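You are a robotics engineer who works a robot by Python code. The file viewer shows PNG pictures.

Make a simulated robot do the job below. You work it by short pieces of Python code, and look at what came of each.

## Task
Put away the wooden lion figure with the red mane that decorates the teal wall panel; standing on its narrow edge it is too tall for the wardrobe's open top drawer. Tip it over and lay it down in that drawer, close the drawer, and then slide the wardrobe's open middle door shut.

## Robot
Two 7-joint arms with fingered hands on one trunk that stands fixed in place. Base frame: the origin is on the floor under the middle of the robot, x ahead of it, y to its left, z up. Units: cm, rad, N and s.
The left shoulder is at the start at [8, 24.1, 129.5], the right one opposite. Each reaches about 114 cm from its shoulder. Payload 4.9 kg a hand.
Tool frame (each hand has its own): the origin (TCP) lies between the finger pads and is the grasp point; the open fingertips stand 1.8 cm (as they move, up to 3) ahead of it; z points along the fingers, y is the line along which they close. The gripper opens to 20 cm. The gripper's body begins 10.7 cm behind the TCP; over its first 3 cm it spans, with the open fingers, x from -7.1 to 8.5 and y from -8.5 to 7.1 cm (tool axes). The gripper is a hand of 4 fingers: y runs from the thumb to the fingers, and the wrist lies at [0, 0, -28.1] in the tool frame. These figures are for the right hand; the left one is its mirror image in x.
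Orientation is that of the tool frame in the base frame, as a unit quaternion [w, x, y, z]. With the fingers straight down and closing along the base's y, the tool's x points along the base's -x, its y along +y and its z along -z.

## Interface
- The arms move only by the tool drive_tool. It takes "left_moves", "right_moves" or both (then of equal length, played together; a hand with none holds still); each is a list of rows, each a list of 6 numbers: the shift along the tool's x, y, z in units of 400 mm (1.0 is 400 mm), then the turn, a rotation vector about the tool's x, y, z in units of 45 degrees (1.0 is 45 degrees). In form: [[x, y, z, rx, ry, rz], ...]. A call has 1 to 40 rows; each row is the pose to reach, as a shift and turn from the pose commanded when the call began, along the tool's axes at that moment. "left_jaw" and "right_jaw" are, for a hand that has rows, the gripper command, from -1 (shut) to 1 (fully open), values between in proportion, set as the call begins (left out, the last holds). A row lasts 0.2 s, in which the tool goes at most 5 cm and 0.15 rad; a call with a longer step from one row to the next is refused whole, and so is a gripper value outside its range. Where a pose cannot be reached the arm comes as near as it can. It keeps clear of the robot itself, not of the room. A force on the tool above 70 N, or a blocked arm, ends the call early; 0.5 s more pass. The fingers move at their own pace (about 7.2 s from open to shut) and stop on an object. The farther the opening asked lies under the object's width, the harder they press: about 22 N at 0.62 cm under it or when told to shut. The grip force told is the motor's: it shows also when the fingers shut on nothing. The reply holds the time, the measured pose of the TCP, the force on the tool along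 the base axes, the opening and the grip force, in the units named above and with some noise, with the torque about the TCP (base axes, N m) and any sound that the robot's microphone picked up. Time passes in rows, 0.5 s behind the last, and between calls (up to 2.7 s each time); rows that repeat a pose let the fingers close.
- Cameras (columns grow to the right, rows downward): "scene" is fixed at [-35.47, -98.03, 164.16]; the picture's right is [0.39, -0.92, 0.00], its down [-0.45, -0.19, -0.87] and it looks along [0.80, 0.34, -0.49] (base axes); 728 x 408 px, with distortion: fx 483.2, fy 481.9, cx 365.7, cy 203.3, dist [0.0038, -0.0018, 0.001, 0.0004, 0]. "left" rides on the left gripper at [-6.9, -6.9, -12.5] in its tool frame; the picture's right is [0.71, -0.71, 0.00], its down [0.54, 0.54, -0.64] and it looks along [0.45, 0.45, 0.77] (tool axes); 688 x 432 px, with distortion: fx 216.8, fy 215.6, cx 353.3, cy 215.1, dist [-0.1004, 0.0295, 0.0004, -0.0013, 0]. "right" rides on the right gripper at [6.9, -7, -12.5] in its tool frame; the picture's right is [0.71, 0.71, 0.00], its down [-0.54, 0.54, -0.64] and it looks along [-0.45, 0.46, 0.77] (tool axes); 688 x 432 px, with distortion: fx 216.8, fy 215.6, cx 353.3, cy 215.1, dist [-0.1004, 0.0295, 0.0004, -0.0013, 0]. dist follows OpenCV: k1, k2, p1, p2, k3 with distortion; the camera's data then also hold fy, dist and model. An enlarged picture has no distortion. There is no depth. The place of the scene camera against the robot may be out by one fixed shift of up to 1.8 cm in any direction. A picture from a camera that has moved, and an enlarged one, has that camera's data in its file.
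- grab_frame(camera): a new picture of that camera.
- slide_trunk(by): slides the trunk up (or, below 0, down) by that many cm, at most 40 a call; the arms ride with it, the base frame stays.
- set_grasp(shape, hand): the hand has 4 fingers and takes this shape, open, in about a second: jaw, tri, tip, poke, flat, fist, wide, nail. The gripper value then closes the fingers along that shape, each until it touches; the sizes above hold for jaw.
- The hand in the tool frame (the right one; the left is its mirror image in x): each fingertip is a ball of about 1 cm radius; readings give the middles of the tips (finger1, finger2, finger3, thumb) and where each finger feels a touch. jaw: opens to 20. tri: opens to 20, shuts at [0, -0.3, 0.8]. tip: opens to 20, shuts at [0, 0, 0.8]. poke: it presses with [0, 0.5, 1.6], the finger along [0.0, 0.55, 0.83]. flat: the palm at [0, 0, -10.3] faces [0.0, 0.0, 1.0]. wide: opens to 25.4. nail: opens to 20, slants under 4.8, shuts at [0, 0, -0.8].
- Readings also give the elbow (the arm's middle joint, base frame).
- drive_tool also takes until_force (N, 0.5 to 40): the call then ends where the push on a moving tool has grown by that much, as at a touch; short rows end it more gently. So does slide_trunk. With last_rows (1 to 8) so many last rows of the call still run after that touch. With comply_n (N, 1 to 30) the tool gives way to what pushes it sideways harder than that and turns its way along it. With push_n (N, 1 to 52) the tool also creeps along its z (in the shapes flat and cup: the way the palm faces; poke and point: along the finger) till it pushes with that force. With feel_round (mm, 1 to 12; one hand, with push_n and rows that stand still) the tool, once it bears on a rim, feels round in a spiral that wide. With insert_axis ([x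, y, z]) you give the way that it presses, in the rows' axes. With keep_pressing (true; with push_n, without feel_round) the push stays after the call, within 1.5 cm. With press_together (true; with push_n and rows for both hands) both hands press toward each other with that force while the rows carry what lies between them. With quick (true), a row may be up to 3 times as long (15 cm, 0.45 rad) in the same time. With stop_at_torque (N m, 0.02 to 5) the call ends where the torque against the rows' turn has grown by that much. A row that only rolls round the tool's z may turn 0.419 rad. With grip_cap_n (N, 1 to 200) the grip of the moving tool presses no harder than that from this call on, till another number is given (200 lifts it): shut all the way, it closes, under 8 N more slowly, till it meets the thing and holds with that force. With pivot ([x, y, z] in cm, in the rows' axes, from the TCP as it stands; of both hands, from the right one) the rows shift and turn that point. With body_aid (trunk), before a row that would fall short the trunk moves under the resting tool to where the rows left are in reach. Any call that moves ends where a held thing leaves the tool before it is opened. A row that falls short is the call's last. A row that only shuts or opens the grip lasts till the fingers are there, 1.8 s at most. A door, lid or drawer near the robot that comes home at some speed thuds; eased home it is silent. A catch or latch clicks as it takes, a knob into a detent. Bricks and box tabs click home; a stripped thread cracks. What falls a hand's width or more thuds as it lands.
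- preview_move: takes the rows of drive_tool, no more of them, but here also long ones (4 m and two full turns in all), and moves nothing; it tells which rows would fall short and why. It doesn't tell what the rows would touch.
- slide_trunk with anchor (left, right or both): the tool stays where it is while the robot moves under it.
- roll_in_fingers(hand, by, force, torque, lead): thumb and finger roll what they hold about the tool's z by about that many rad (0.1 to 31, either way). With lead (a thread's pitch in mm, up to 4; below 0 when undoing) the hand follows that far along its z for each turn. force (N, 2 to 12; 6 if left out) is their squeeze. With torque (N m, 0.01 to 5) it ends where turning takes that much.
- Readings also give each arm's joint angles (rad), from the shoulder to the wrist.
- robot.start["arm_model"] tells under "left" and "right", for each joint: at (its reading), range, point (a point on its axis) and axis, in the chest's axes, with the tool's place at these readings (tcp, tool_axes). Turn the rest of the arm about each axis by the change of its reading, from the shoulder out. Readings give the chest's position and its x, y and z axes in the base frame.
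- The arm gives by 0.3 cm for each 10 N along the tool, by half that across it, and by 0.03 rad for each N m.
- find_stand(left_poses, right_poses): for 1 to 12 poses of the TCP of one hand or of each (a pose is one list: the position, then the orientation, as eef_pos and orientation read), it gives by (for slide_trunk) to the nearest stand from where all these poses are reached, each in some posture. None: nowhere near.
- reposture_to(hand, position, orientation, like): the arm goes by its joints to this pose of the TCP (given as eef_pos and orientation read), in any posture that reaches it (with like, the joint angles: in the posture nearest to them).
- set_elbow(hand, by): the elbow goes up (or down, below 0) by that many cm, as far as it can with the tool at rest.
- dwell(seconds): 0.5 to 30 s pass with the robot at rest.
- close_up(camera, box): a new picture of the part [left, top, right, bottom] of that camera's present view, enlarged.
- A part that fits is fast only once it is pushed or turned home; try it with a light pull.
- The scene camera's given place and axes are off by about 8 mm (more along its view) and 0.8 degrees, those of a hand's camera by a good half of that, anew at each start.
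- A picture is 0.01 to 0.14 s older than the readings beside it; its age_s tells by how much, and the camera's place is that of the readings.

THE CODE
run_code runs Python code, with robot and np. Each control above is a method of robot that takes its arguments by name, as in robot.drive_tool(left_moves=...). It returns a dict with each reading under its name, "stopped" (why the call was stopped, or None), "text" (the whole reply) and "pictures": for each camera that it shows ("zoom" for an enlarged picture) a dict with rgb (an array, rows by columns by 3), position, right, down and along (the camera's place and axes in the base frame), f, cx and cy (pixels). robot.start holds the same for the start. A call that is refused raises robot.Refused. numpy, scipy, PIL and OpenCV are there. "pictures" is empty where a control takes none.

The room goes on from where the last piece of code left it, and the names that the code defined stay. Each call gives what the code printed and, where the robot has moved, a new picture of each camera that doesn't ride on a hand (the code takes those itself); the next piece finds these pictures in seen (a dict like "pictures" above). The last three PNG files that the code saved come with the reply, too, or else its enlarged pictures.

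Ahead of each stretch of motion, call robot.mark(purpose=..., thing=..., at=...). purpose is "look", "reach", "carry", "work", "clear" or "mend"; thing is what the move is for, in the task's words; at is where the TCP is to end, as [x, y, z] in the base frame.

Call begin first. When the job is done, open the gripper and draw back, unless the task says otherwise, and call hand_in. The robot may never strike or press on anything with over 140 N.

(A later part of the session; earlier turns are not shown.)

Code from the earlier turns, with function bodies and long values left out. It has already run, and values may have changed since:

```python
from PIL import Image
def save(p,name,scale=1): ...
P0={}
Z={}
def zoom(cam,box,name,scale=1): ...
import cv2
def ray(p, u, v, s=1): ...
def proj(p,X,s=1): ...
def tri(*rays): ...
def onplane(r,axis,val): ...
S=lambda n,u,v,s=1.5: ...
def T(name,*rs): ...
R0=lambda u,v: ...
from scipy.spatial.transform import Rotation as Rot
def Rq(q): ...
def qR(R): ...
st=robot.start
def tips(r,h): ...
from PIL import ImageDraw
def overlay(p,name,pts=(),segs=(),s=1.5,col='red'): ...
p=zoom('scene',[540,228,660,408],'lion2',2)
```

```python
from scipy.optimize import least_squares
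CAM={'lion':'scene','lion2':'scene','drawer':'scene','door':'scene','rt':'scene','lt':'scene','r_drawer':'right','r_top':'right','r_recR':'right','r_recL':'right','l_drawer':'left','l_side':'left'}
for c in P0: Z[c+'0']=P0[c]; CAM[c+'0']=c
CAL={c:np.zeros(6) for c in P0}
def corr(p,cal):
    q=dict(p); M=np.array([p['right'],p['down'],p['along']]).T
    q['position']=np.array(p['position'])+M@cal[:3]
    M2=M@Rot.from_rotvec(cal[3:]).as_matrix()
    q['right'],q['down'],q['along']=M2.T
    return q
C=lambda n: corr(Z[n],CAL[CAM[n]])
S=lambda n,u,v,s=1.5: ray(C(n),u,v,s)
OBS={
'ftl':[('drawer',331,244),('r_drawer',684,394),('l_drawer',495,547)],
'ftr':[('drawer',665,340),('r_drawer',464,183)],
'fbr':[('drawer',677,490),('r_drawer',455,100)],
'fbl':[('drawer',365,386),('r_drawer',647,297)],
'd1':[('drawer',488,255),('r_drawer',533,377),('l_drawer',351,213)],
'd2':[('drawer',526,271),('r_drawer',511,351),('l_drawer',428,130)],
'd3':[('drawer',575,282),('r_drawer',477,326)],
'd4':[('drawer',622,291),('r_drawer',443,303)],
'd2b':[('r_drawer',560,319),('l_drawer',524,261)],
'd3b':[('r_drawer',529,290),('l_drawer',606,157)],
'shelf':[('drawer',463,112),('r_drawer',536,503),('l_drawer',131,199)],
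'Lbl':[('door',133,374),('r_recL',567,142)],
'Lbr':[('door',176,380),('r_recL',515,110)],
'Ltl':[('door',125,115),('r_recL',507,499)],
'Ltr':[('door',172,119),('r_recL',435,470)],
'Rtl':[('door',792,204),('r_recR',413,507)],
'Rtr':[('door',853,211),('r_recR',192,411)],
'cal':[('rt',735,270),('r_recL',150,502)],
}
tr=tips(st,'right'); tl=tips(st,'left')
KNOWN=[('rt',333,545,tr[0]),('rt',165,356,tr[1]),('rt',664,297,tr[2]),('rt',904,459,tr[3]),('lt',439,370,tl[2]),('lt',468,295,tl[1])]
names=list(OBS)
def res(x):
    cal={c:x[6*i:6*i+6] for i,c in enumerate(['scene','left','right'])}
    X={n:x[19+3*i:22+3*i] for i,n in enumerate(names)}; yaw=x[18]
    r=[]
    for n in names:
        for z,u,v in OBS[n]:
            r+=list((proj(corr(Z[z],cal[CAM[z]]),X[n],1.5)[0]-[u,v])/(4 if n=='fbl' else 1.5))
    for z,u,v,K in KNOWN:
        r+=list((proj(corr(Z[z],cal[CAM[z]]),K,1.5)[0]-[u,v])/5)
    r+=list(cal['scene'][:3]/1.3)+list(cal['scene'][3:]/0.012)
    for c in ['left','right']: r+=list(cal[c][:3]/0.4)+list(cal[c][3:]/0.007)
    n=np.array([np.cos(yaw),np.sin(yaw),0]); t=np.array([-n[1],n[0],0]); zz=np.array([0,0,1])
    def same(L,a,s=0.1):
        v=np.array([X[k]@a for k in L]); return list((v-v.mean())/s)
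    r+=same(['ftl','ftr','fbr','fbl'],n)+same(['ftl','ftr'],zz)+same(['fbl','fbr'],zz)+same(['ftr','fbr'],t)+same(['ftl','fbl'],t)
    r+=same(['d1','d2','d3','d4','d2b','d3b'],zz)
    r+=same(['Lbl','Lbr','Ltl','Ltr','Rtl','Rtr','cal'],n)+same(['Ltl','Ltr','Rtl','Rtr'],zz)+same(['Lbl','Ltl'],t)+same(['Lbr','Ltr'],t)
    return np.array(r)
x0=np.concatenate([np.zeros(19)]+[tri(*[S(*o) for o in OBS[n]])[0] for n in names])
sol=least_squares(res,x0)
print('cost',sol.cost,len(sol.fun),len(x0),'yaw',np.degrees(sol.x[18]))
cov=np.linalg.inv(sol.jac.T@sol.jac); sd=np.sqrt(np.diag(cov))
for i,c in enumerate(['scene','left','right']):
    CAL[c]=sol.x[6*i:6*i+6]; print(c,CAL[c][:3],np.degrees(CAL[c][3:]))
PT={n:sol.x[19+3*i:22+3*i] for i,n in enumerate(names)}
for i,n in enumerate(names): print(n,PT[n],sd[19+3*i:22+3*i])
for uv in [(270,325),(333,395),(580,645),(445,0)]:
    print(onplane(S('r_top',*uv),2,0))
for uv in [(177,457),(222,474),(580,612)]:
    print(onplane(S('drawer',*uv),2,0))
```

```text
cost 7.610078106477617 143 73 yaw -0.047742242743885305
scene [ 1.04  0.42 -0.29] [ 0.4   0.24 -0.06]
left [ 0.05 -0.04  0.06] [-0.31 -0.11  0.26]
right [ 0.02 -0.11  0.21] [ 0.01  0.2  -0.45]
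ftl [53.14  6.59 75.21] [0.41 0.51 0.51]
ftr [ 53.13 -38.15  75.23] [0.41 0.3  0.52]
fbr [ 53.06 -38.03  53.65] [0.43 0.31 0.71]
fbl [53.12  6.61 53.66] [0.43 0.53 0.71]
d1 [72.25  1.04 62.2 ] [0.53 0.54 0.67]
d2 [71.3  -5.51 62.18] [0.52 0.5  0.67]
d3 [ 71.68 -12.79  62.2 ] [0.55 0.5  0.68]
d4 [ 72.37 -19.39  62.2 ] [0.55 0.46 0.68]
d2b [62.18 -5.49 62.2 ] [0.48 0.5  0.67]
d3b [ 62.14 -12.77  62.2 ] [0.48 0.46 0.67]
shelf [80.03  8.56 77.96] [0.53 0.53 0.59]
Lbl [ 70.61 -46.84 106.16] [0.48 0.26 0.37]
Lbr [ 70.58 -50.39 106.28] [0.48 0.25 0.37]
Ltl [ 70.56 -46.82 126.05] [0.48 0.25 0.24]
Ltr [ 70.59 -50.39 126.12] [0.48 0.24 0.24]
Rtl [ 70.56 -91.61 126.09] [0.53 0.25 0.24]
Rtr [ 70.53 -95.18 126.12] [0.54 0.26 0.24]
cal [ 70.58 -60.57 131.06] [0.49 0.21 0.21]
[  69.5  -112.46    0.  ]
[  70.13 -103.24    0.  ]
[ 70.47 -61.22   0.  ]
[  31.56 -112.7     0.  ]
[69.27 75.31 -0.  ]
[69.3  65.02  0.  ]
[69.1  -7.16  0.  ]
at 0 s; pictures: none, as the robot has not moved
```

```python
print(C('lion2')['position'])
print('drawer floor back corner',onplane(S('drawer',565,167),2,61.5), onplane(S('drawer',745,215),2,61.5))
print('left wall top', [onplane(S('l_drawer',*uv),2,z) for z in (72,73,74) for uv in [(478,510),(310,320)]])
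print('side top at front +y',T('',S('drawer',360,243),S('r_drawer',664,389)))
print('side top at front -y',onplane(S('drawer',672,331),0,55),onplane(S('r_drawer',455,193),0,55))
print('side bot at front -y',onplane(S('drawer',682,428),0,55),onplane(S('r_drawer',447,136),0,55))
for uv in [(332,146),(301,191),(372,277),(401,234)]: print('dom',onplane(S('l_drawer',*uv),2,62.2))
for uv in [(421,312),(437,322),(465,296),(449,283),(476,271),(492,282),(520,258),(505,244)]: print('dom4',onplane(S('r_drawer',*uv),2,62.2))
print('floor +y edge',onplane(S('r_drawer',462,441),2,61.5),onplane(S('r_drawer',608,346),2,61.5))
print('door left edge',onplane(S('r_recL',680,30),0,70.6),onplane(S('r_recL',630,640),0,70.6),onplane(S('r_recL',615,640),0,70.6))
print('door right edge',onplane(S('door',1015,10),0,70.6),onplane(S('door',1030,10),0,70.6),onplane(S('r_recR',0,135),0,70.6),onplane(S('r_recR',0,97),0,70.6))
print('wall',onplane(S('lion2',875,0),0,69.5),onplane(S('lion2',785,320),0,69.5),onplane(S('r_top',0,318),0,69.5))
print('frame',onplane(S('r_top',345,115),1,-114.3),onplane(S('r_top',132,0),1,-114.3))
for y in (-104,-106,-108,-110):
    print('y',y)
    for nm,uv in dict(top=(928,30),top2=(947,100),top3=(938,260),near=(900,480),near2=(828,672),nose=(848,390),eye1=(868,283),eye2=(871,370),chin=(830,535),ftop=(897,181),far=(818,360),far2=(876,128),b1=(745,650),b2=(740,815),b3=(812,432)).items():
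        print('  ',nm,onplane(S('lion2',*uv,2),1,y))
for x in (30,36,40,44):
    print(x,[onplane(S('lion2',*uv,2),0,x) for uv in [(657,298),(655,321),(815,336),(622,446),(790,490),(653,360),(682,366)]])
```

```text
[-35.49 -99.16 163.94]
drawer floor back corner [95.12  4.99 61.5 ] [ 94.35 -25.33  61.5 ]
left wall top [array([55.11,  6.19, 72.  ]), array([70.09,  6.34, 72.  ]), array([55.24,  6.09, 73.  ]), array([70.03,  6.24, 73.  ]), array([55.37,  5.99, 74.  ]), array([69.97,  6.14, 74.  ])]
 [54.6   3.71 75.23] [0.13, 0.13]
side top at front +y [54.6   3.71 75.23]
side top at front -y [ 55.   -38.03  75.05] [ 55.   -37.45  74.18]
side bot at front -y [ 55.   -38.11  61.27] [ 55.   -37.78  60.95]
dom [75.26 -0.57 62.2 ]
dom [75.35  2.53 62.2 ]
dom [69.09  2.5  62.2 ]
dom [69.16 -0.56 62.2 ]
dom4 [ 75.71 -20.44  62.2 ]
dom4 [ 75.33 -17.45  62.2 ]
dom4 [ 69.27 -18.22  62.2 ]
dom4 [ 69.35 -21.51  62.2 ]
dom4 [ 65.31 -20.45  62.2 ]
dom4 [ 64.95 -17.45  62.2 ]
dom4 [ 59.61 -17.92  62.2 ]
dom4 [ 59.61 -21.12  62.2 ]
floor +y edge [90.21  5.06 61.5 ] [60.52  4.41 61.5 ]
door left edge [ 70.6  -39.69  91.76] [ 70.6  -39.54 129.53] [ 70.6  -40.35 129.75]
door right edge [  70.6  -101.65  138.84] [  70.6  -102.4   138.91] [  70.6  -101.64  122.02] [  70.6  -102.4   121.17]
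wall [  69.5  -125.64  109.91] [  69.5  -127.15   84.09] [  69.5  -113.9    54.47]
frame [  46.09 -114.3     4.82] [  45.79 -114.3    53.05]
y -104
   top [  -6.04 -104.    147.68]
   top2 [  -8.7  -104.    148.21]
   top3 [ -11.04 -104.    147.38]
   near [ -12.74 -104.    145.37]
   near2 [ -12.37 -104.    141.75]
   nose [  -8.19 -104.    142.98]
   eye1 [  -7.28 -104.    144.2 ]
   eye2 [  -9.27 -104.    144.22]
   chin [  -9.98 -104.    141.89]
   ftop [  -7.11 -104.    145.85]
   far [  -5.25 -104.    141.15]
   far2 [  -4.29 -104.    144.9 ]
   b1 [  -6.49 -104.    136.08]
   b2 [  -9.96 -104.    136.19]
   b3 [  -6.52 -104.    140.77]
y -106
   top [   6.14 -106.    140.95]
   top2 [   2.37 -106.    141.7 ]
   top3 [  -0.93 -106.    140.54]
   near [  -3.34 -106.    137.69]
   near2 [  -2.81 -106.    132.58]
   nose [   3.1  -106.    134.32]
   eye1 [   4.39 -106.    136.03]
   eye2 [   1.58 -106.    136.07]
   chin [   0.58 -106.    132.77]
   ftop [   4.63 -106.    138.37]
   far [   7.26 -106.    131.73]
   far2 [   8.61 -106.    137.02]
   b1 [   5.51 -106.    124.56]
   b2 [   0.6  -106.    124.72]
   b3 [   5.46 -106.    131.19]
y -108
   top [  18.32 -108.    134.23]
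   top2 [  13.45 -108.    135.2 ]
   top3 [   9.18 -108.    133.69]
   near [   6.07 -108.    130.01]
   near2 [   6.76 -108.    123.4 ]
   nose [  14.39 -108.    125.65]
   eye1 [  16.05 -108.    127.87]
   eye2 [  12.42 -108.    127.92]
   chin [  11.13 -108.    123.65]
   ftop [  16.36 -108.    130.89]
   far [  19.77 -108.    122.31]
   far2 [  21.51 -108.    129.15]
   b1 [  17.5  -108.    113.04]
   b2 [  11.16 -108.    113.25]
   b3 [  17.44 -108.    121.61]
y -110
   top [  30.5 -110.   127.5]
   top2 [  24.53 -110.    128.69]
   top3 [  19.29 -110.    126.84]
   near [  15.48 -110.    122.34]
   near2 [  16.32 -110.    114.23]
   nose [  25.68 -110.    116.99]
   eye1 [  27.72 -110.    119.71]
   eye2 [  23.27 -110.    119.77]
   chin [  21.68 -110.    114.53]
   ftop [  28.1  -110.    123.41]
   far [  32.28 -110.    112.88]
   far2 [  34.42 -110.    121.28]
   b1 [  29.49 -110.    101.52]
   b2 [  21.72 -110.    101.78]
   b3 [  29.42 -110.    112.03]
30 [array([  30.  , -104.35,  115.56]), array([  30.  , -104.47,  114.59]), array([  30.  , -109.34,  115.54]), array([  30.  , -104.42,  108.87]), array([  30.  , -109.97,  108.85]), array([  30.  , -104.71,  112.94]), array([  30.  , -105.65,  112.99])]
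36 [array([  36.  , -104.83,  111.13]), array([  36.  , -104.96,  110.07]), array([  36.  , -110.27,  111.1 ]), array([  36.  , -104.9 ,  103.82]), array([  36.  , -110.96,  103.8 ]), array([  36.  , -105.22,  108.27]), array([  36.  , -106.24,  108.32])]
40 [array([  40.  , -105.15,  108.18]), array([  40.  , -105.28,  107.06]), array([  40.  , -110.9 ,  108.15]), array([  40.  , -105.22,  100.46]), array([  40.  , -111.62,  100.44]), array([  40.  , -105.56,  105.15]), array([  40.  , -106.64,  105.21])]
44 [array([  44.  , -105.46,  105.22]), array([  44.  , -105.6 ,  104.04]), array([  44.  , -111.52,  105.19]), array([  44.  , -105.54,   97.1 ]), array([  44.  , -112.28,   97.08]), array([  44.  , -105.9 ,  102.04]), array([  44.  , -107.03,  102.09])]
at 0 s; pictures: none, as the robot has not moved
```

```python
from scipy.spatial.transform import Slerp
from scipy.interpolate import PchipInterpolator
last=robot.start
CMD={h:(np.array(st[h+'_eef_pos'],float),Rq(st[h+'_orientation'])) for h in ('left','right')}
def pose(r,h): return np.array(r[h+'_eef_pos'],float),Rq(r[h+'_orientation'])
def torows(h,poses,frm=None):
    p0,R0=frm or CMD[h]
    return [list(map(float,np.r_[R0.T@(p-p0)/40, Rot.from_matrix(R0.T@R).as_rotvec()/(np.pi/4)])) for p,R in poses]
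def ease(n,a=0.25):
    t=np.linspace(0,1,2001); v=np.minimum(1,np.minimum(t,1-t)/a); v=np.sin(v*np.pi/2)
    s=np.cumsum(v); s=(s-s[0])/(s[-1]-s[0]); return np.interp(np.arange(1,n+1)/n,t,s)
def slerp(Ra,Rb,s): return Ra@Rot.from_rotvec(s*Rot.from_matrix(Ra.T@Rb).as_rotvec()).as_matrix()
def sample(f,step=4.0,rstep=0.12,n=None,a=0.25):
    # f(s)->(p,R), s in 0..1 ; even out by arc length, ease in and out
    ss=np.linspace(0,1,301); Ps=[f(s) for s in ss]
    d=[max(np.linalg.norm(b[0]-a_[0])/step,Rot.from_matrix(a_[1].T@b[1]).magnitude()/rstep)+1e-9 for a_,b in zip(Ps,Ps[1:])]
    L=np.r_[0,np.cumsum(d)]
    if n is None: n=max(2,int(np.ceil(L[-1]/(1-2*a*(1-2/np.pi)))))
    return [f(np.interp(e*L[-1],L,ss)) for e in ease(n,a)]
def line(A,B): return lambda s:(A[0]+(np.array(B[0])-A[0])*s,slerp(A[1],B[1],s))
def show(r,hs=('right',)):
    print('t',r['time'],'stopped',r['stopped'])
    for h in hs:
        for k in r:
            if k.startswith(h): print(' ',k,r[k])
    for k in r:
        if not k.startswith(('left','right')) and k not in('text','pictures','time','stopped','chest axes'): print(' ',k,r[k])
def go(right=None,left=None,quiet=False,**kw):
    global last
    a={}
    if right is not None: a['right_moves']=torows('right',right)
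    if left is not None: a['left_moves']=torows('left',left)
    r=robot.drive_tool(**a,**kw); last=r
    hs=[h for h,v in (('right',right),('left',left)) if v is not None]
    for h,v in (('right',right),('left',left)):
        if v is not None: CMD[h]=(np.array(v[-1][0]),v[-1][1]) if not r['stopped'] else pose(r,h)
    if not quiet: show(r,hs)
    return r
def frame(x,z):
    z=np.array(z,float);z/=np.linalg.norm(z);x=np.array(x,float);x-=z*(x@z);x/=np.linalg.norm(x)
    return np.array([x,np.cross(z,x),z]).T
Rg=frame([-1,0,1],[0,-1,0])
path=sample(line(CMD['right'],(np.array([21,-89,123.]),Rg)))
print(len(path))
r=robot.preview_move(right_moves=torows('right',path)); print(r)
```

```text
18
{'stopped': None, 'text': 'every row is in reach\nright fingertips at the last pose, as now bent (base frame): [[13.3, -89.6, 130.8], [13.3, -89.6, 115.4], [28.7, -89.6, 115.4], [28.8, -89.6, 130.9]]', 'every row is in reach': '', 'right fingertips at the last pose, as now bent (base frame)': [[13.3, -89.6, 130.8], [13.3, -89.6, 115.4], [28.7, -89.6, 115.4], [28.8, -89.6, 130.9]], 'pictures': {}}
at 0 s; pictures: scene
```

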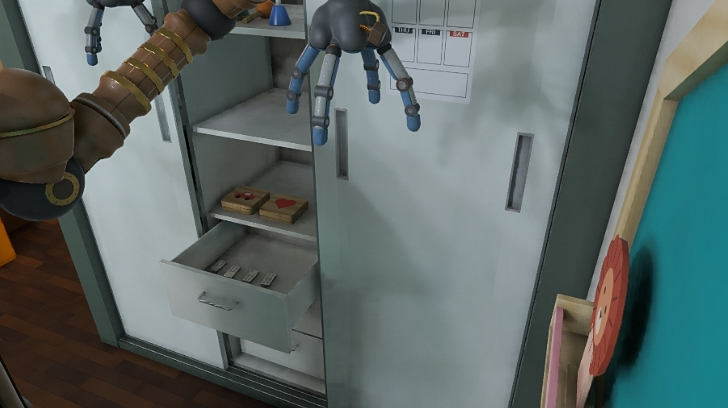

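```python
def FK(h,q,chest=None):
    m=st['arm_model'][h]; R=np.eye(3); t=np.zeros(3); pts=[]
    for i in range(7):
        a=np.array(m['axis'][i]); a=a/np.linalg.norm(a); p=np.array(m['point'][i])
        pts.append(R@p+t)
        Ri=Rot.from_rotvec(a*(q[i]-m['at'][i])).as_matrix()
        t=R@(p-Ri@p)+t; R=R@Ri
    cp=np.array(last['chest position']); cA=np.array(last['chest axes']).T
    return cp+cA@(R@np.array(m['tcp'])+t), cA@R@np.array(m['tool_axes']).T, np.array([cp+cA@p for p in pts])
print(FK('right',st['right_joint angles']))
def Rtool(camdir,z):
    c=np.array(camdir,float); z=np.array(z,float); s=np.cross(z,c)
    return frame(c+s,z)
Lw=np.array([[0,0,1],[0,1,0],np.cross([0,0,1],[0,1,0])],float).T
for cn,cd in dict(top=[0,0,1],negx=[-1,0,0],bot=[0,0,-1],posx=[1,0,0]).items():
    R1=Rtool(cd,[0,-1,0])
    for un,u in dict(head_negX=[-1,0,0],head_negY=[0,-1,0],head_posX=[1,0,0]).items():
        Lf=np.array([u,[0,0,1],np.cross(u,[0,0,1])],float).T
        R2=Lf@Lw.T@R1
        ps=[(np.array([21,-89,123.]),R1),(np.array([22,-109,120.]),R1),(np.array([22,-105,132.]),R1),(np.array([35,-75,120.]),slerp(R1,R2,.5)),(np.array([58,-28,90.]),R2),(np.array([66,-28,63.]),R2)]
        try: print(cn,un,robot.preview_move(right_moves=torows('right',ps))['text'].split('right fingertips')[0])
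        except robot.Refused as e: print(cn,un,'refused',e)
```

```text
(array([ 34.46, -67.08, 138.65]), array([[-1.,  0.,  0.],
       [ 0.,  1., -0.],
       [-0., -0., -1.]]), array([[  8.  , -24.07, 140.51],
       [  8.  , -24.07, 129.48],
       [ 19.99, -25.  , 135.43],
       [ 46.86, -30.8 , 150.95],
       [ 45.25, -42.95, 157.39],
       [ 34.33, -67.06, 166.72],
       [ 34.37, -67.07, 159.72]]))
top head_negX every row is in reach

top head_negY every row is in reach

top head_posX every row is in reach

negx head_negX every row is in reach

negx head_negY every row is in reach

negx head_posX every row is in reach

bot head_negX right hand would fall short: row 1, 2, 3, 4, 5 (row 1: joint 5 at its end (1 is at the shoulder); short by 5.7 cm and 0.489 rad; another posture of the arm reaches the last pose; with body_aid the robot looks for a place from which the rows are in reach)

bot head_negY right hand would fall short: row 1, 2, 3, 4 (row 1: joint 5 at its end (1 is at the shoulder); short by 5.7 cm and 0.489 rad; another posture of the arm reaches the last pose; with body_aid the robot looks for a place from which the rows are in reach)

bot head_posX right hand would fall short: row 1, 2, 3, 4 (row 1: joint 5 at its end (1 is at the shoulder); short by 5.7 cm and 0.489 rad; another posture of the arm reaches the last pose; with body_aid the robot looks for a place from which the rows are in reach)

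posx head_negX every row is in reach

posx head_negY every row is in reach

posx head_posX every row is in reach
at 0 s; pictures: scene
```

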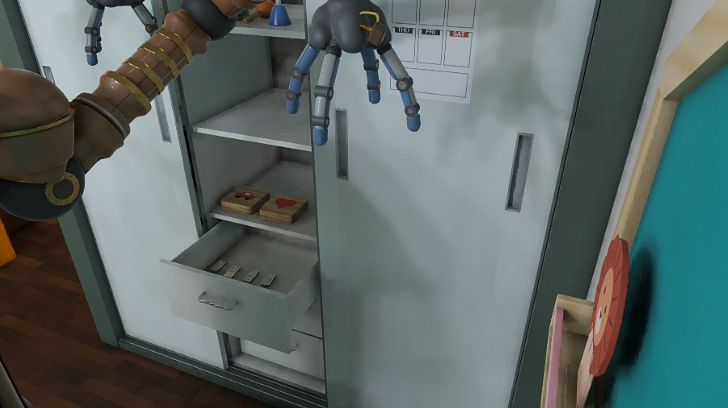

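```python
Rpre=frame([-1,0,0],[0,-1,0])
tgt=np.array([22,-88,122.])
robot.mark(purpose='reach',thing='wooden lion figure',at=tgt.tolist())
path=sample(line(CMD['right'],(tgt,Rpre)))
r=go(right=path)
def grab(cam,name,s=2):
    p=robot.grab_frame(camera=cam)['pictures'][cam]; Z[name]=p; CAM[name]=cam; save(p,name+'.png',s); return p
def zoom(cam,box,name,scale=1.5):
    p=robot.close_up(camera=cam,box=box)['pictures']['zoom']; Z[name]=p; CAM[name]=cam
    save(p,name+'.png',scale); return p
grab('right','r1')
```

```text
t 5.1 stopped None
  right_eef_pos [21.9, -87.8, 122.1]
  right_orientation [0.001, 0.0, 0.708, -0.706]
  right_force [-0.7, 0.7, 0.4]
  right_ft_torque [0.0, 0.01, 0.03]
  right_grip_width 20.0
  right_grip_force 0.0
  right_shape jaw
  right_fingertips [[10.97, -0.01, 0.81], [0.0, 10.98, 0.75], [-10.84, -0.03, 0.8], [-0.03, -10.98, 0.72]]
  right_joint angles [0.199, 0.559, 1.178, 2.41, 2.868, 0.967, -0.361]
  right_elbow [31.99, -32.86, 92.71]
  right joints allow a turn about the tool's z of [3.316, -3.142]
  trunk travel left (down, up) [-31.3, 52.7]
  chest position [0.49, -0.2, 129.35]
at 5 s; pictures: scene, r1.png
```

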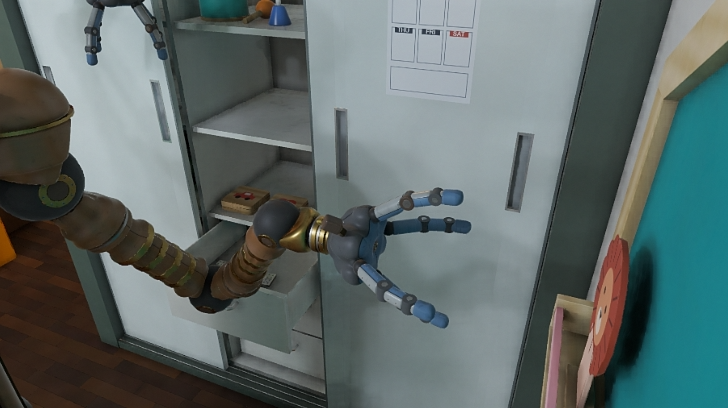

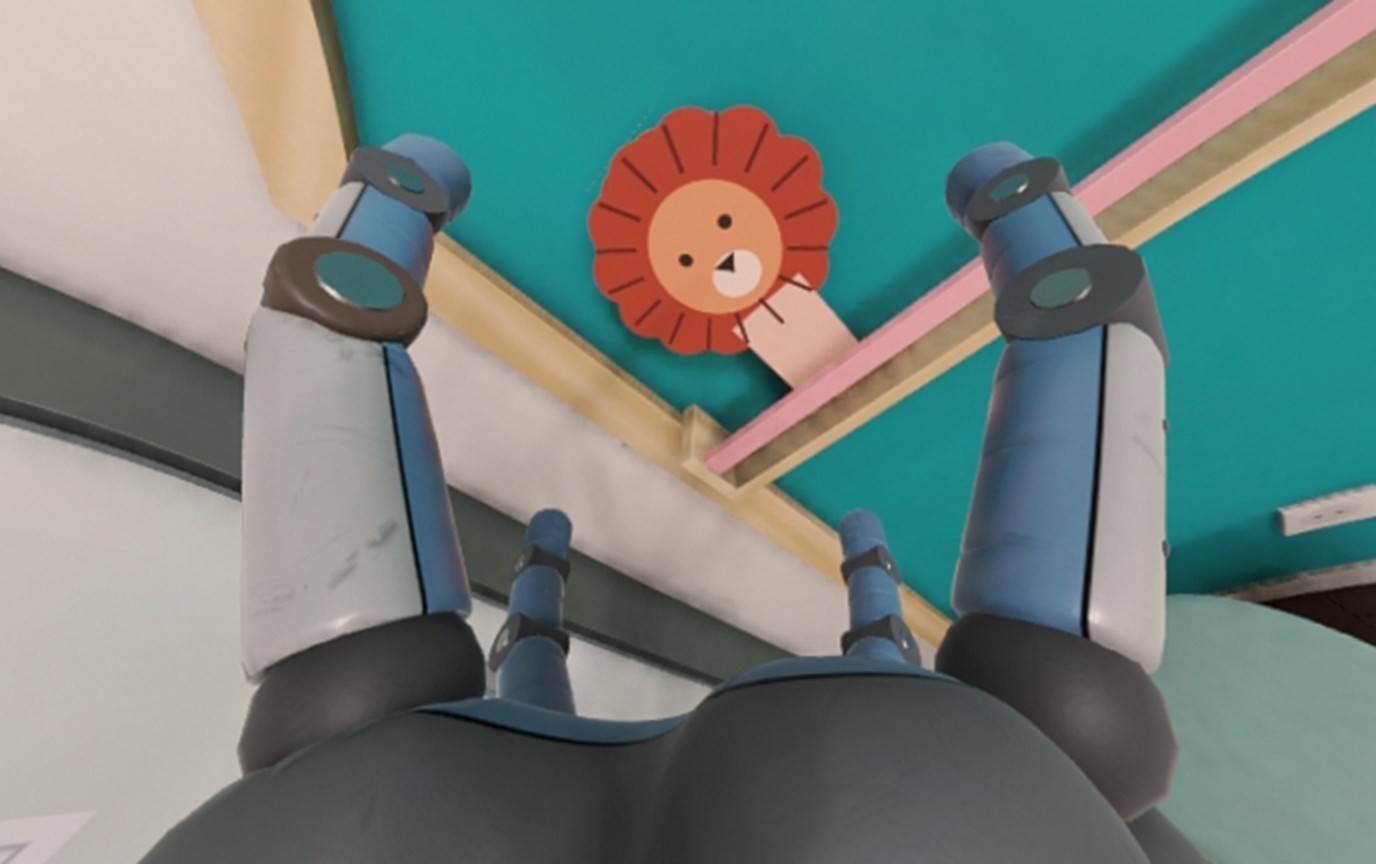

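```python
R1=last
zoom('right',[280,40,480,260],'r_lion',2)
p=zoom('scene',[380,170,500,340],'rt2',2)
overlay(C('rt2'),'rt2.png',tips(R1,'right'),s=2); print(tips(R1,'right'),proj(C('rt2'),tips(R1,'right'),2))
zoom('scene',[545,340,635,408],'lionfoot',2)
```

```text
[[ 10.93 -88.63 122.09]
 [ 21.92 -88.52 111.12]
 [ 32.74 -88.58 122.14]
 [ 21.92 -88.55 133.08]] [[670.09 682.78]
 [738.74 727.19]
 [847.36 278.  ]
 [802.44 134.84]]
at 5 s; pictures: r_lion.png, rt2.png, lionfoot.png
```

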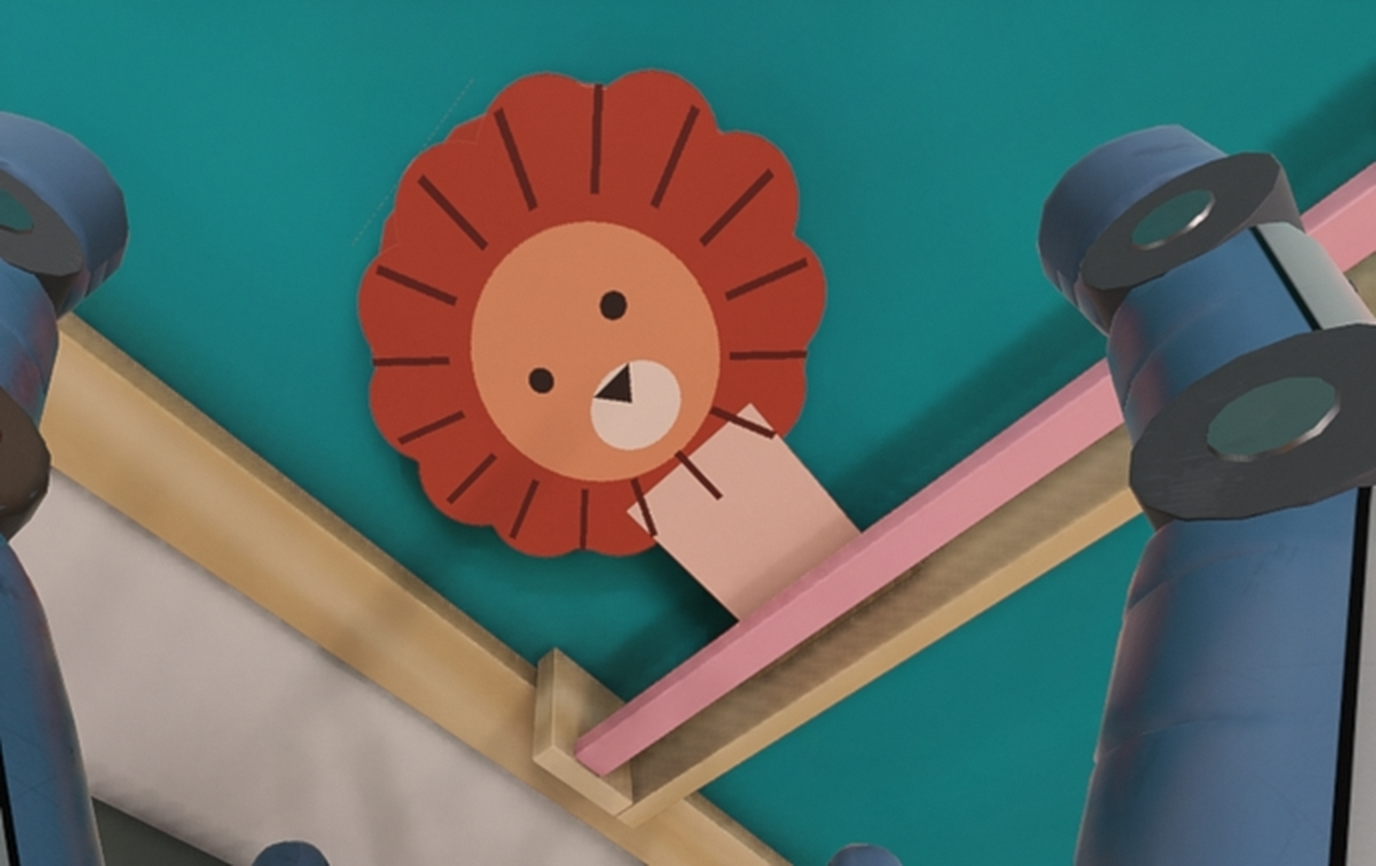

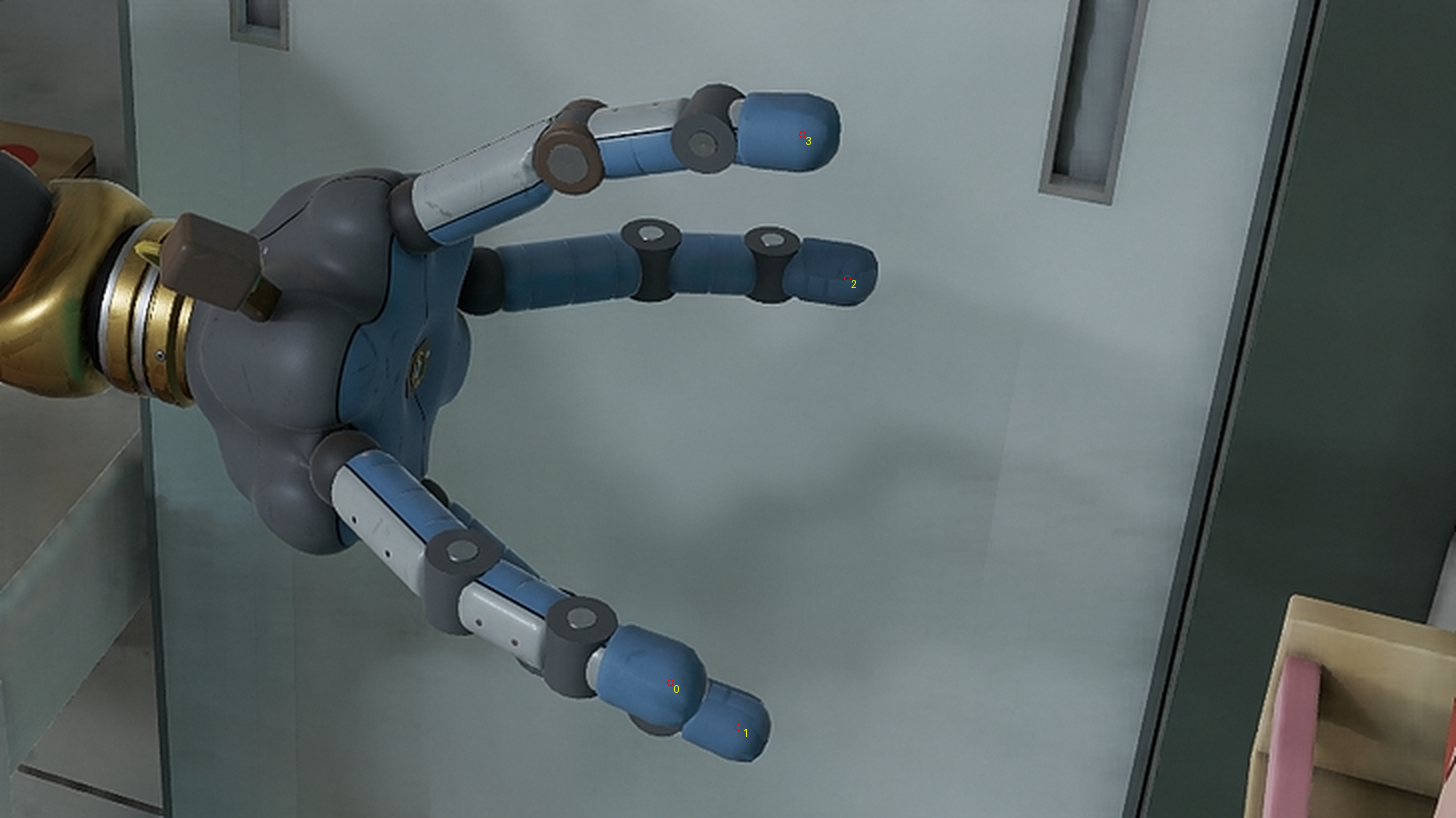

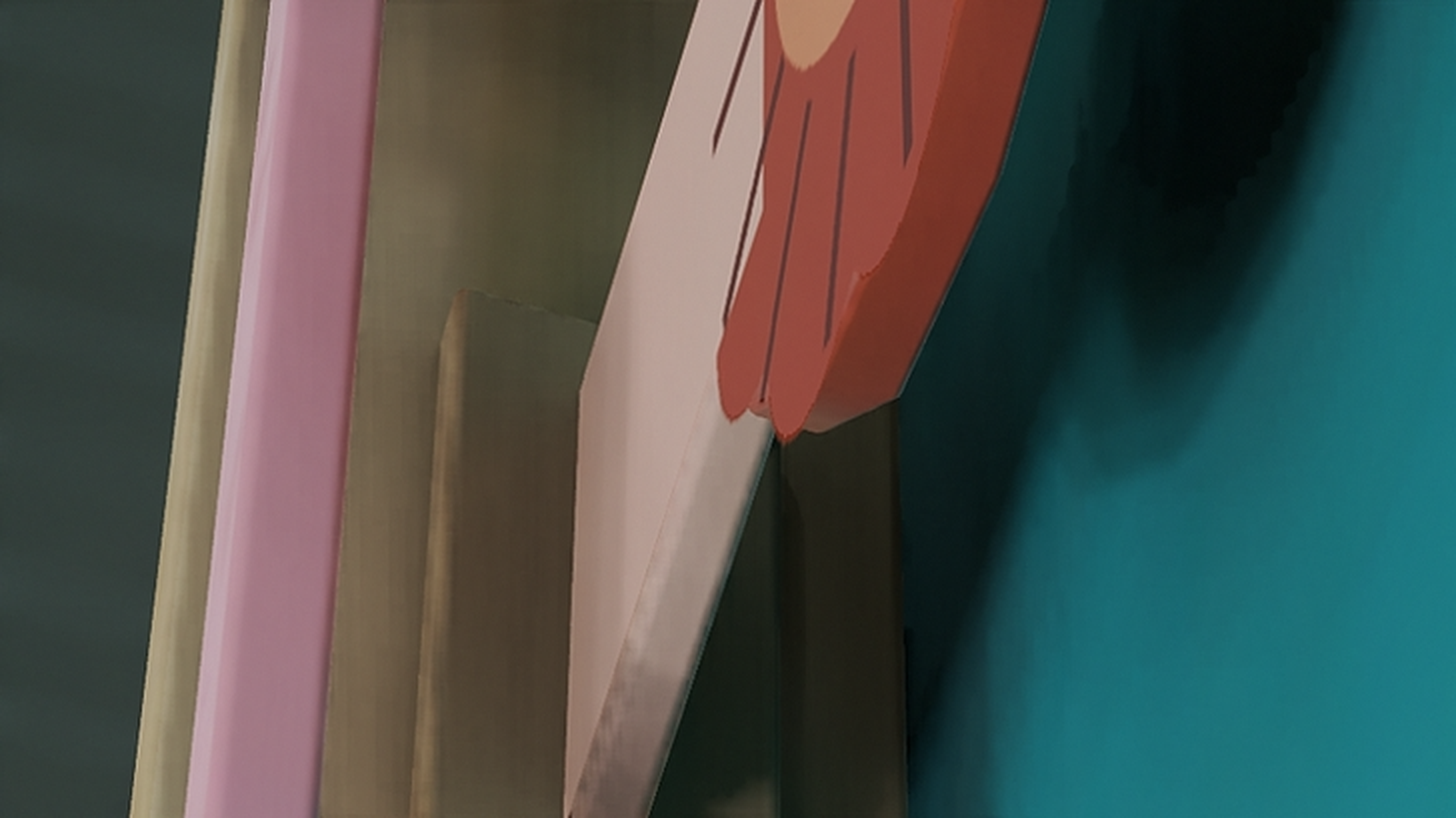

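```python
S2=lambda n,u,v:S(n,u,v,2)
e1=T('eye far',S2('lion2',868,283),S2('r_lion',541,380))
e2=T('eye near',S2('lion2',871,370),S2('r_lion',613,304))
T('body top far',S2('lion2',812,430),S2('r_lion',627,511))
T('whisker bottom',S2('lion2',795,564),S2('r_lion',720,497))
T('ledge end top front outer',S2('lion2',657,298),S2('r_lion',533,759))
T('ledge end top front inner',S2('lion2',655,321),S2('r_lion',550,747))
T('ledge floor front',S2('lion2',622,446),S2('r_lion',631,806))
T('rail top front',S2('lion2',653,360),S2('r_lion',576,755))
yl=(e1[1]+e2[1])/2
def ortho(p,origin,ex,ey,w,h,ppc,name,grid=5):
    ii,jj=np.meshgrid(np.arange(int(w*ppc)),np.arange(int(h*ppc)))
    X=np.array(origin)+ii[...,None]/ppc*np.array(ex)+jj[...,None]/ppc*np.array(ey)
    uv=proj(p,X.reshape(-1,3)).reshape(*ii.shape,2).astype(np.float32)
    im=cv2.remap(np.asarray(p['rgb']).astype(np.uint8),uv[...,0],uv[...,1],cv2.INTER_CUBIC)
    I=Image.fromarray(im); d=ImageDraw.Draw(I)
    for a in np.arange(0,w,grid): d.line([(a*ppc,0),(a*ppc,h*ppc)],fill=(255,255,0)); d.text((a*ppc+2,2),'%g'%((np.array(origin)+a*np.array(ex))@np.abs(ex)),fill='white')
    for a in np.arange(0,h,grid): d.line([(0,a*ppc),(w*ppc,a*ppc)],fill=(255,255,0)); d.text((2,a*ppc+2),'%g'%((np.array(origin)+a*np.array(ey))@np.abs(ey)),fill='white')
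    I.save(name); return im,X
im,X=ortho(C('r_lion'),[40,yl,135],[-1,0,0],[0,0,-1],35,35,25,'o.png')
m=(im[...,0].astype(int)>im[...,1].astype(int)+70)&(im[...,1]<90)&(X[...,2]>110)
P=X[m]; print(P.min(0),P.max(0))
print('body foot far',onplane(S2('lionfoot',580,390),1,yl),'near',onplane(S2('lionfoot',565,816),1,yl))
zf=onplane(S2('lionfoot',580,390),1,yl)[2]
print('foot',[onplane(S2('lionfoot',*uv),2,zf) for uv in [(464,290),(597,323),(430,815),(778,600),(778,815)]])
print('foot bottom front',onplane(S2('lionfoot',440,345),0,onplane(S2('lionfoot',464,290),2,zf)[0]))
for a,b in [((900,235),(997,180)),((830,360),(897,398))]:
    A=onplane(S2('lionfoot',*a),1,yl); print(A,onplane(S2('lionfoot',*b),0,A[0]))
print('wall',onplane(S2('lionfoot',903,600),2,zf-1))
```

```text
eye far [  24.04 -109.38  122.12] [0.13, 0.13]
eye near [  19.89 -109.38  122.14] [0.13, 0.13]
body top far [  25.47 -109.32  115.16] [0.08, 0.08]
whisker bottom [  21.97 -109.37  112.66] [0.1, 0.1]
ledge end top front outer [  37.17 -104.92  110.06] [0.17, 0.17]
ledge end top front inner [  35.91 -104.94  109.98] [0.13, 0.13]
ledge floor front [  35.91 -104.88  103.77] [0.11, 0.11]
rail top front [  35.51 -105.17  108.48] [0.13, 0.13]
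[  12.28 -109.38  112.96] [  31.52 -109.38  130.4 ]
body foot far [  25.53 -109.38  105.07] near [  18.51 -109.38  105.18]
foot [array([  26.72, -107.93,  105.07]), array([  26.8 , -109.55,  105.07]), array([  18.01, -107.92,  105.07]), array([  22.96, -111.74,  105.07]), array([  19.6 , -111.74,  105.07])]
foot bottom front [  26.72 -107.84  104.01]
[  12.06 -109.38  121.15] [  12.06 -110.01  122.14]
[  13.15 -109.38  118.33] [  13.15 -110.05  118.08]
wall [  24.56 -113.4   104.07]
at 5 s; pictures: o.png
```

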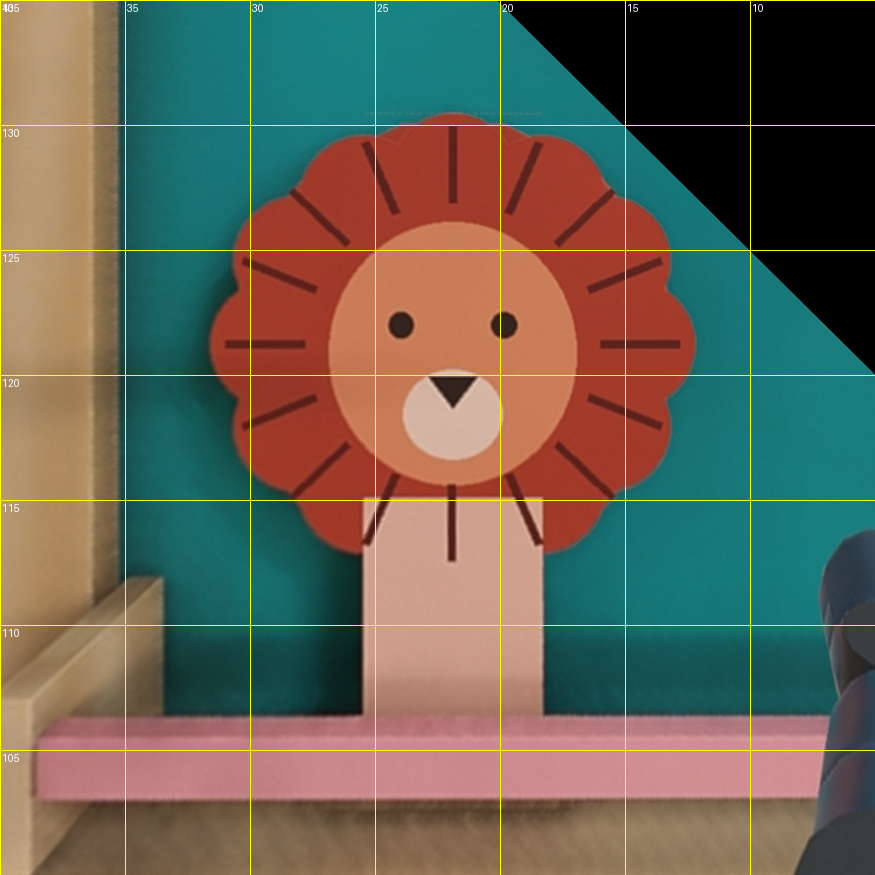

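```python
def IK(h,p,R,q0,w=0.02,lim=True):
    rg=np.array(st['arm_model'][h]['range'])
    if not lim: rg=rg.copy(); rg[4]=[-7,7]; rg[6]=[-7,7]
    q0=np.clip(q0,rg[:,0]+1e-3,rg[:,1]-1e-3)
    def f(q):
        P,RR,_=FK(h,q); return np.r_[(P-p)/10,Rot.from_matrix(R.T@RR).as_rotvec()*3,w*(q-q0)]
    s=least_squares(f,q0,bounds=(rg[:,0],rg[:,1])); return s.x,np.linalg.norm(s.fun[:6])
def sim(h,poses,q,every=3,lim=True):
    for i,(p,R) in enumerate(poses):
        q,e=IK(h,p,R,q,lim=lim)
        if every and (i%every==0 or i==len(poses)-1): print(i,p,q,round(e,3),FK(h,q)[2][3])
    return q
q=np.array(last['right_joint angles'])
for cn,cd in dict(negx=[-1,0,0],top=[0,0,1],posx=[1,0,0]).items():
    Ra=Rtool(cd,[0,-1,0]); G=(np.array([21.9,-109.1,121.3]),Ra)
    qg=sim('right',sample(line(CMD['right'],G)),q,0); print(cn,'grasp',qg)
    for ang in (-20,0,45,90,180):
        u=-np.array([np.cos(np.radians(ang)),np.sin(np.radians(ang)),0])
        Lf=np.array([u,[0,0,1],np.cross(u,[0,0,1])],float).T; R2=Lf@Lw.T@Ra
        A=(np.array([22,-100,130.]),Ra); B=(np.array([56,-25,88.]),R2)
        qq=sim('right',sample(line(G,A))+sample(line(A,B))+sample(line(B,(np.array([70,-25,63.5]),R2))),qg,0,lim=False)
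        print('   body dir',ang,qq,FK('right',qq)[2][3])
```

```text
negx grasp [0.96 0.62 0.48 1.83 2.86 0.78 0.71]
   body dir -20 [-0.76  0.88  1.59  1.34  2.25  1.41  3.64] [ 35.74  -3.5  100.81]
   body dir 0 [-0.76  0.87  1.57  1.34  2.26  1.42  3.3 ] [ 35.49  -3.74 100.4 ]
   body dir 45 [-0.76  0.84  1.53  1.34  2.3   1.44  2.53] [34.98 -4.26 99.57]
   body dir 90 [-0.76  0.82  1.5   1.33  2.32  1.46  1.76] [34.6  -4.69 98.94]
   body dir 180 [-0.76  0.8   1.49  1.34  2.33  1.47  0.2 ] [34.4  -4.91 98.63]
top grasp [ 0.97  0.62  0.48  1.83  2.86  0.78 -0.86]
   body dir -20 [-0.76  0.88  1.59  1.34  2.25  1.41  2.06] [ 35.75  -3.51 100.81]
   body dir 0 [-0.76  0.87  1.57  1.33  2.26  1.42  1.73] [ 35.49  -3.74 100.4 ]
   body dir 45 [-0.76  0.84  1.53  1.33  2.3   1.44  0.96] [34.98 -4.26 99.57]
   body dir 90 [-0.76  0.82  1.5   1.34  2.32  1.46  0.19] [34.59 -4.69 98.94]
   body dir 180 [-0.76  0.8   1.49  1.34  2.33  1.47 -1.37] [34.4  -4.91 98.63]
posx grasp [ 1.05  0.59  0.36  1.83  2.85  0.8  -2.35]
   body dir -20 [-0.76  0.88  1.59  1.33  2.25  1.41  0.49] [ 35.75  -3.51 100.81]
   body dir 0 [-0.76  0.87  1.57  1.34  2.26  1.42  0.15] [ 35.49  -3.74 100.4 ]
   body dir 45 [-0.76  0.84  1.53  1.34  2.3   1.44 -0.61] [34.98 -4.25 99.57]
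   body dir 90 [-0.76  0.82  1.5   1.34  2.32  1.46 -1.38] [34.59 -4.68 98.94]
   body dir 180 [-0.76  0.8   1.49  1.34  2.33  1.47 -2.94] [34.4  -4.91 98.63]
at 5 s; pictures: none, as the robot has not moved
```

```python
Ra=Rtool([-1,0,0],[0,-1,0])
A=CMD['right']; tgt=np.array([21.9,-105.0,121.3])
f=lambda s:(A[0]+(tgt-A[0])*s,slerp(A[1],Ra,np.sin(min(1,s/0.85)*np.pi/2)))
path=sample(f,step=3,rstep=0.11)
pv=robot.preview_move(right_moves=torows('right',path+[(np.array([21.9,-109.2,121.3]),Ra),(np.array([21.9,-109.2,129]),Ra),(np.array([21.9,-100,130]),Ra)]))['text']; print(len(path),pv)
if pv.startswith('every'):
    robot.mark(purpose='reach',thing='wooden lion figure',at=[21.9,-109.2,121.3])
    r=go(right=path); R2_=r
    grab('right','r2')
    p=zoom('scene',[520,220,680,400],'s2',2)
```

```text
11 every row is in reach
right fingertips at the last pose, as now bent (base frame): [[14.2, -100.6, 122.4], [29.7, -100.6, 122.4], [29.6, -100.6, 137.8], [14.1, -100.6, 137.9]]
t 7.8 stopped None
  right_eef_pos [21.96, -104.88, 121.47]
  right_orientation [0.27, 0.273, 0.653, -0.652]
  right_force [-0.1, 0.7, 0.2]
  right_ft_torque [0.03, 0.01, -0.01]
  right_grip_width 20.0
  right_grip_force 0.0
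  right_shape jaw
  right_fingertips [[10.97, -0.01, 0.81], [0.0, 10.98, 0.75], [-10.84, -0.03, 0.8], [-0.03, -10.98, 0.72]]
  right_joint angles [0.895, 0.557, 0.529, 1.963, 2.859, 0.846, 0.707]
  right_elbow [22.99, -46.27, 93.42]
  right joints allow a turn about the tool's z of [2.269, -4.363]
  trunk travel left (down, up) [-31.3, 52.7]
  chest position [0.43, -0.2, 129.51]
at 8 s; pictures: scene, r2.png, s2.png
```

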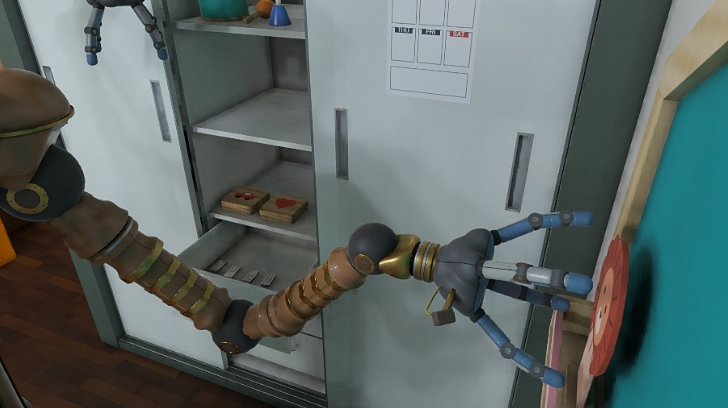

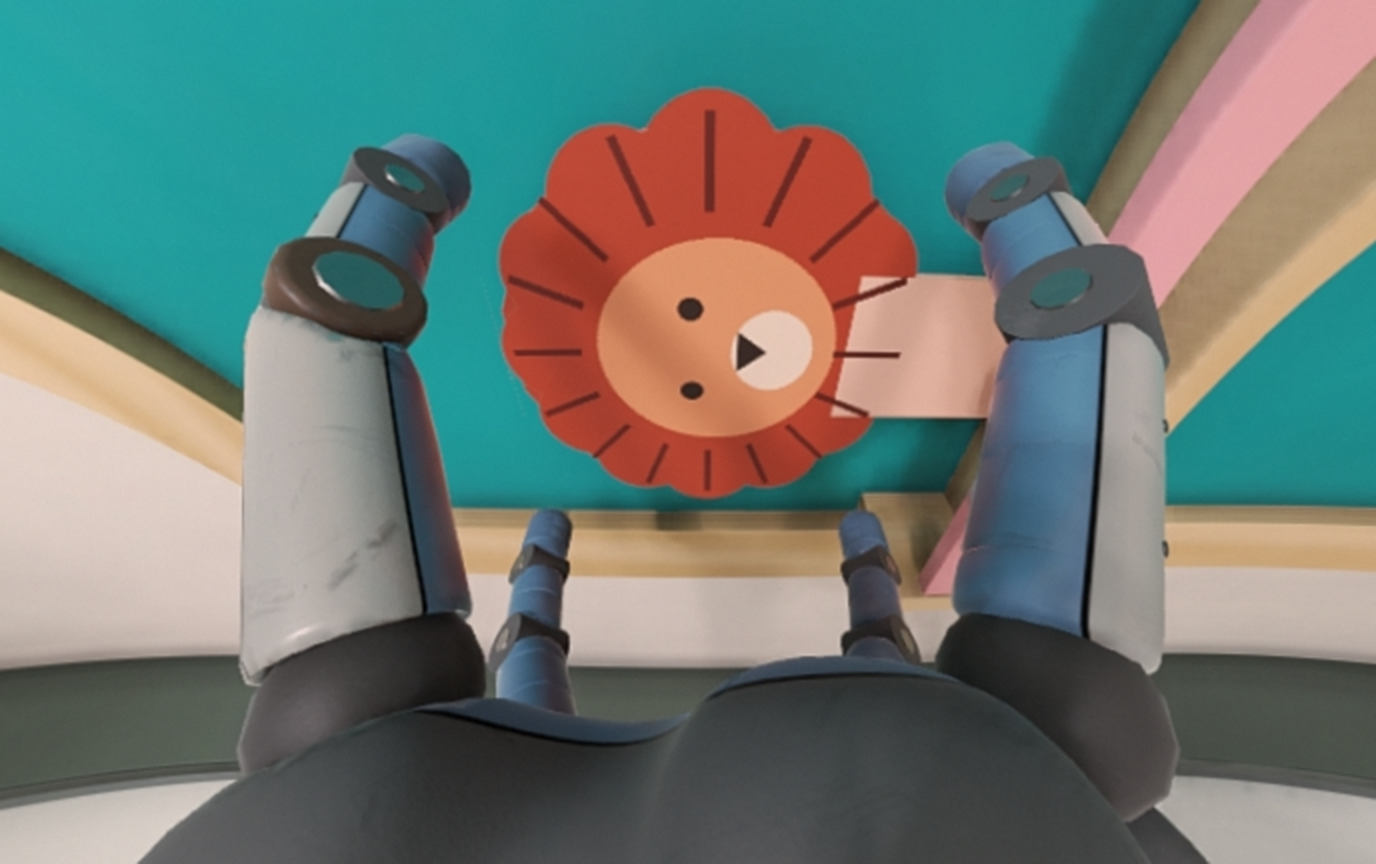

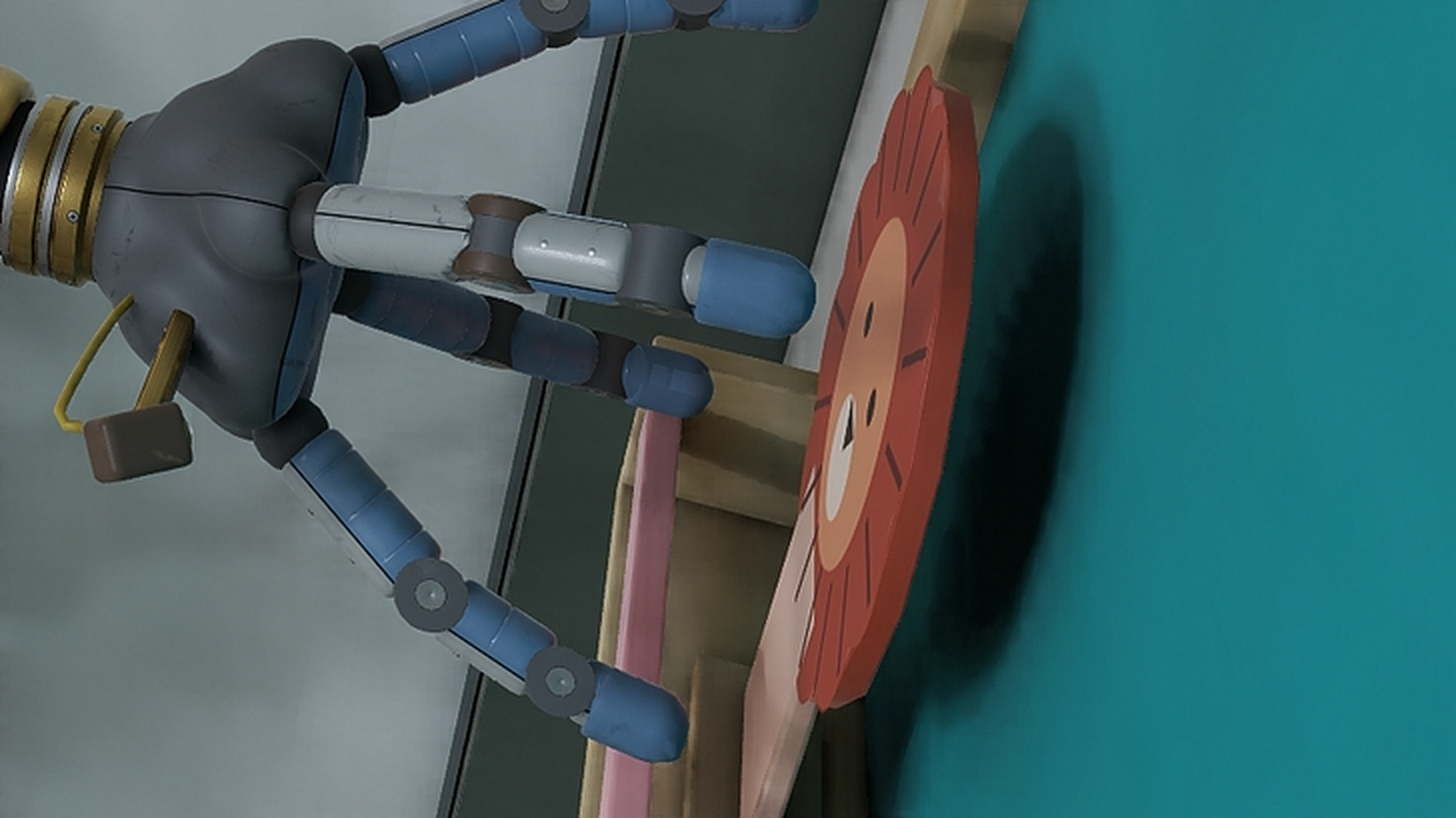

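```python
T('eye far',S2('lion2',868,283),S2('r_lion',541,380),S2('r2',692,390))
T('eye near',S2('lion2',871,370),S2('r_lion',613,304),S2('r2',690,309))
T('eye far',S2('lion2',868,283),S2('r2',692,390))
T('eye near',S2('lion2',871,370),S2('r2',690,309))
im,X=ortho(C('r2'),[40,yl,135],[-1,0,0],[0,0,-1],35,35,25,'o.png')
I=Image.open('o.png'); d=ImageDraw.Draw(I)
for t in tips(R2_,'right'):
    u=(40-t[0])*25; v=(135-t[2])*25; d.ellipse([u-25,v-25,u+25,v+25],outline='white')
I.save('o.png')
overlay(C('s2'),'s2.png',tips(R2_,'right'),s=2)
overlay(C('r2'),'r2.png',tips(R2_,'right'),s=2)
```

```text
eye far [  23.97 -109.43  122.12] [0.19, 0.11, 0.14]
eye near [  19.83 -109.42  122.13] [0.18, 0.1, 0.12]
eye far [  23.94 -109.43  122.19] [0.15, 0.15]
eye near [  19.81 -109.42  122.19] [0.15, 0.15]
at 8 s; pictures: o.png, s2.png, r2.png
```

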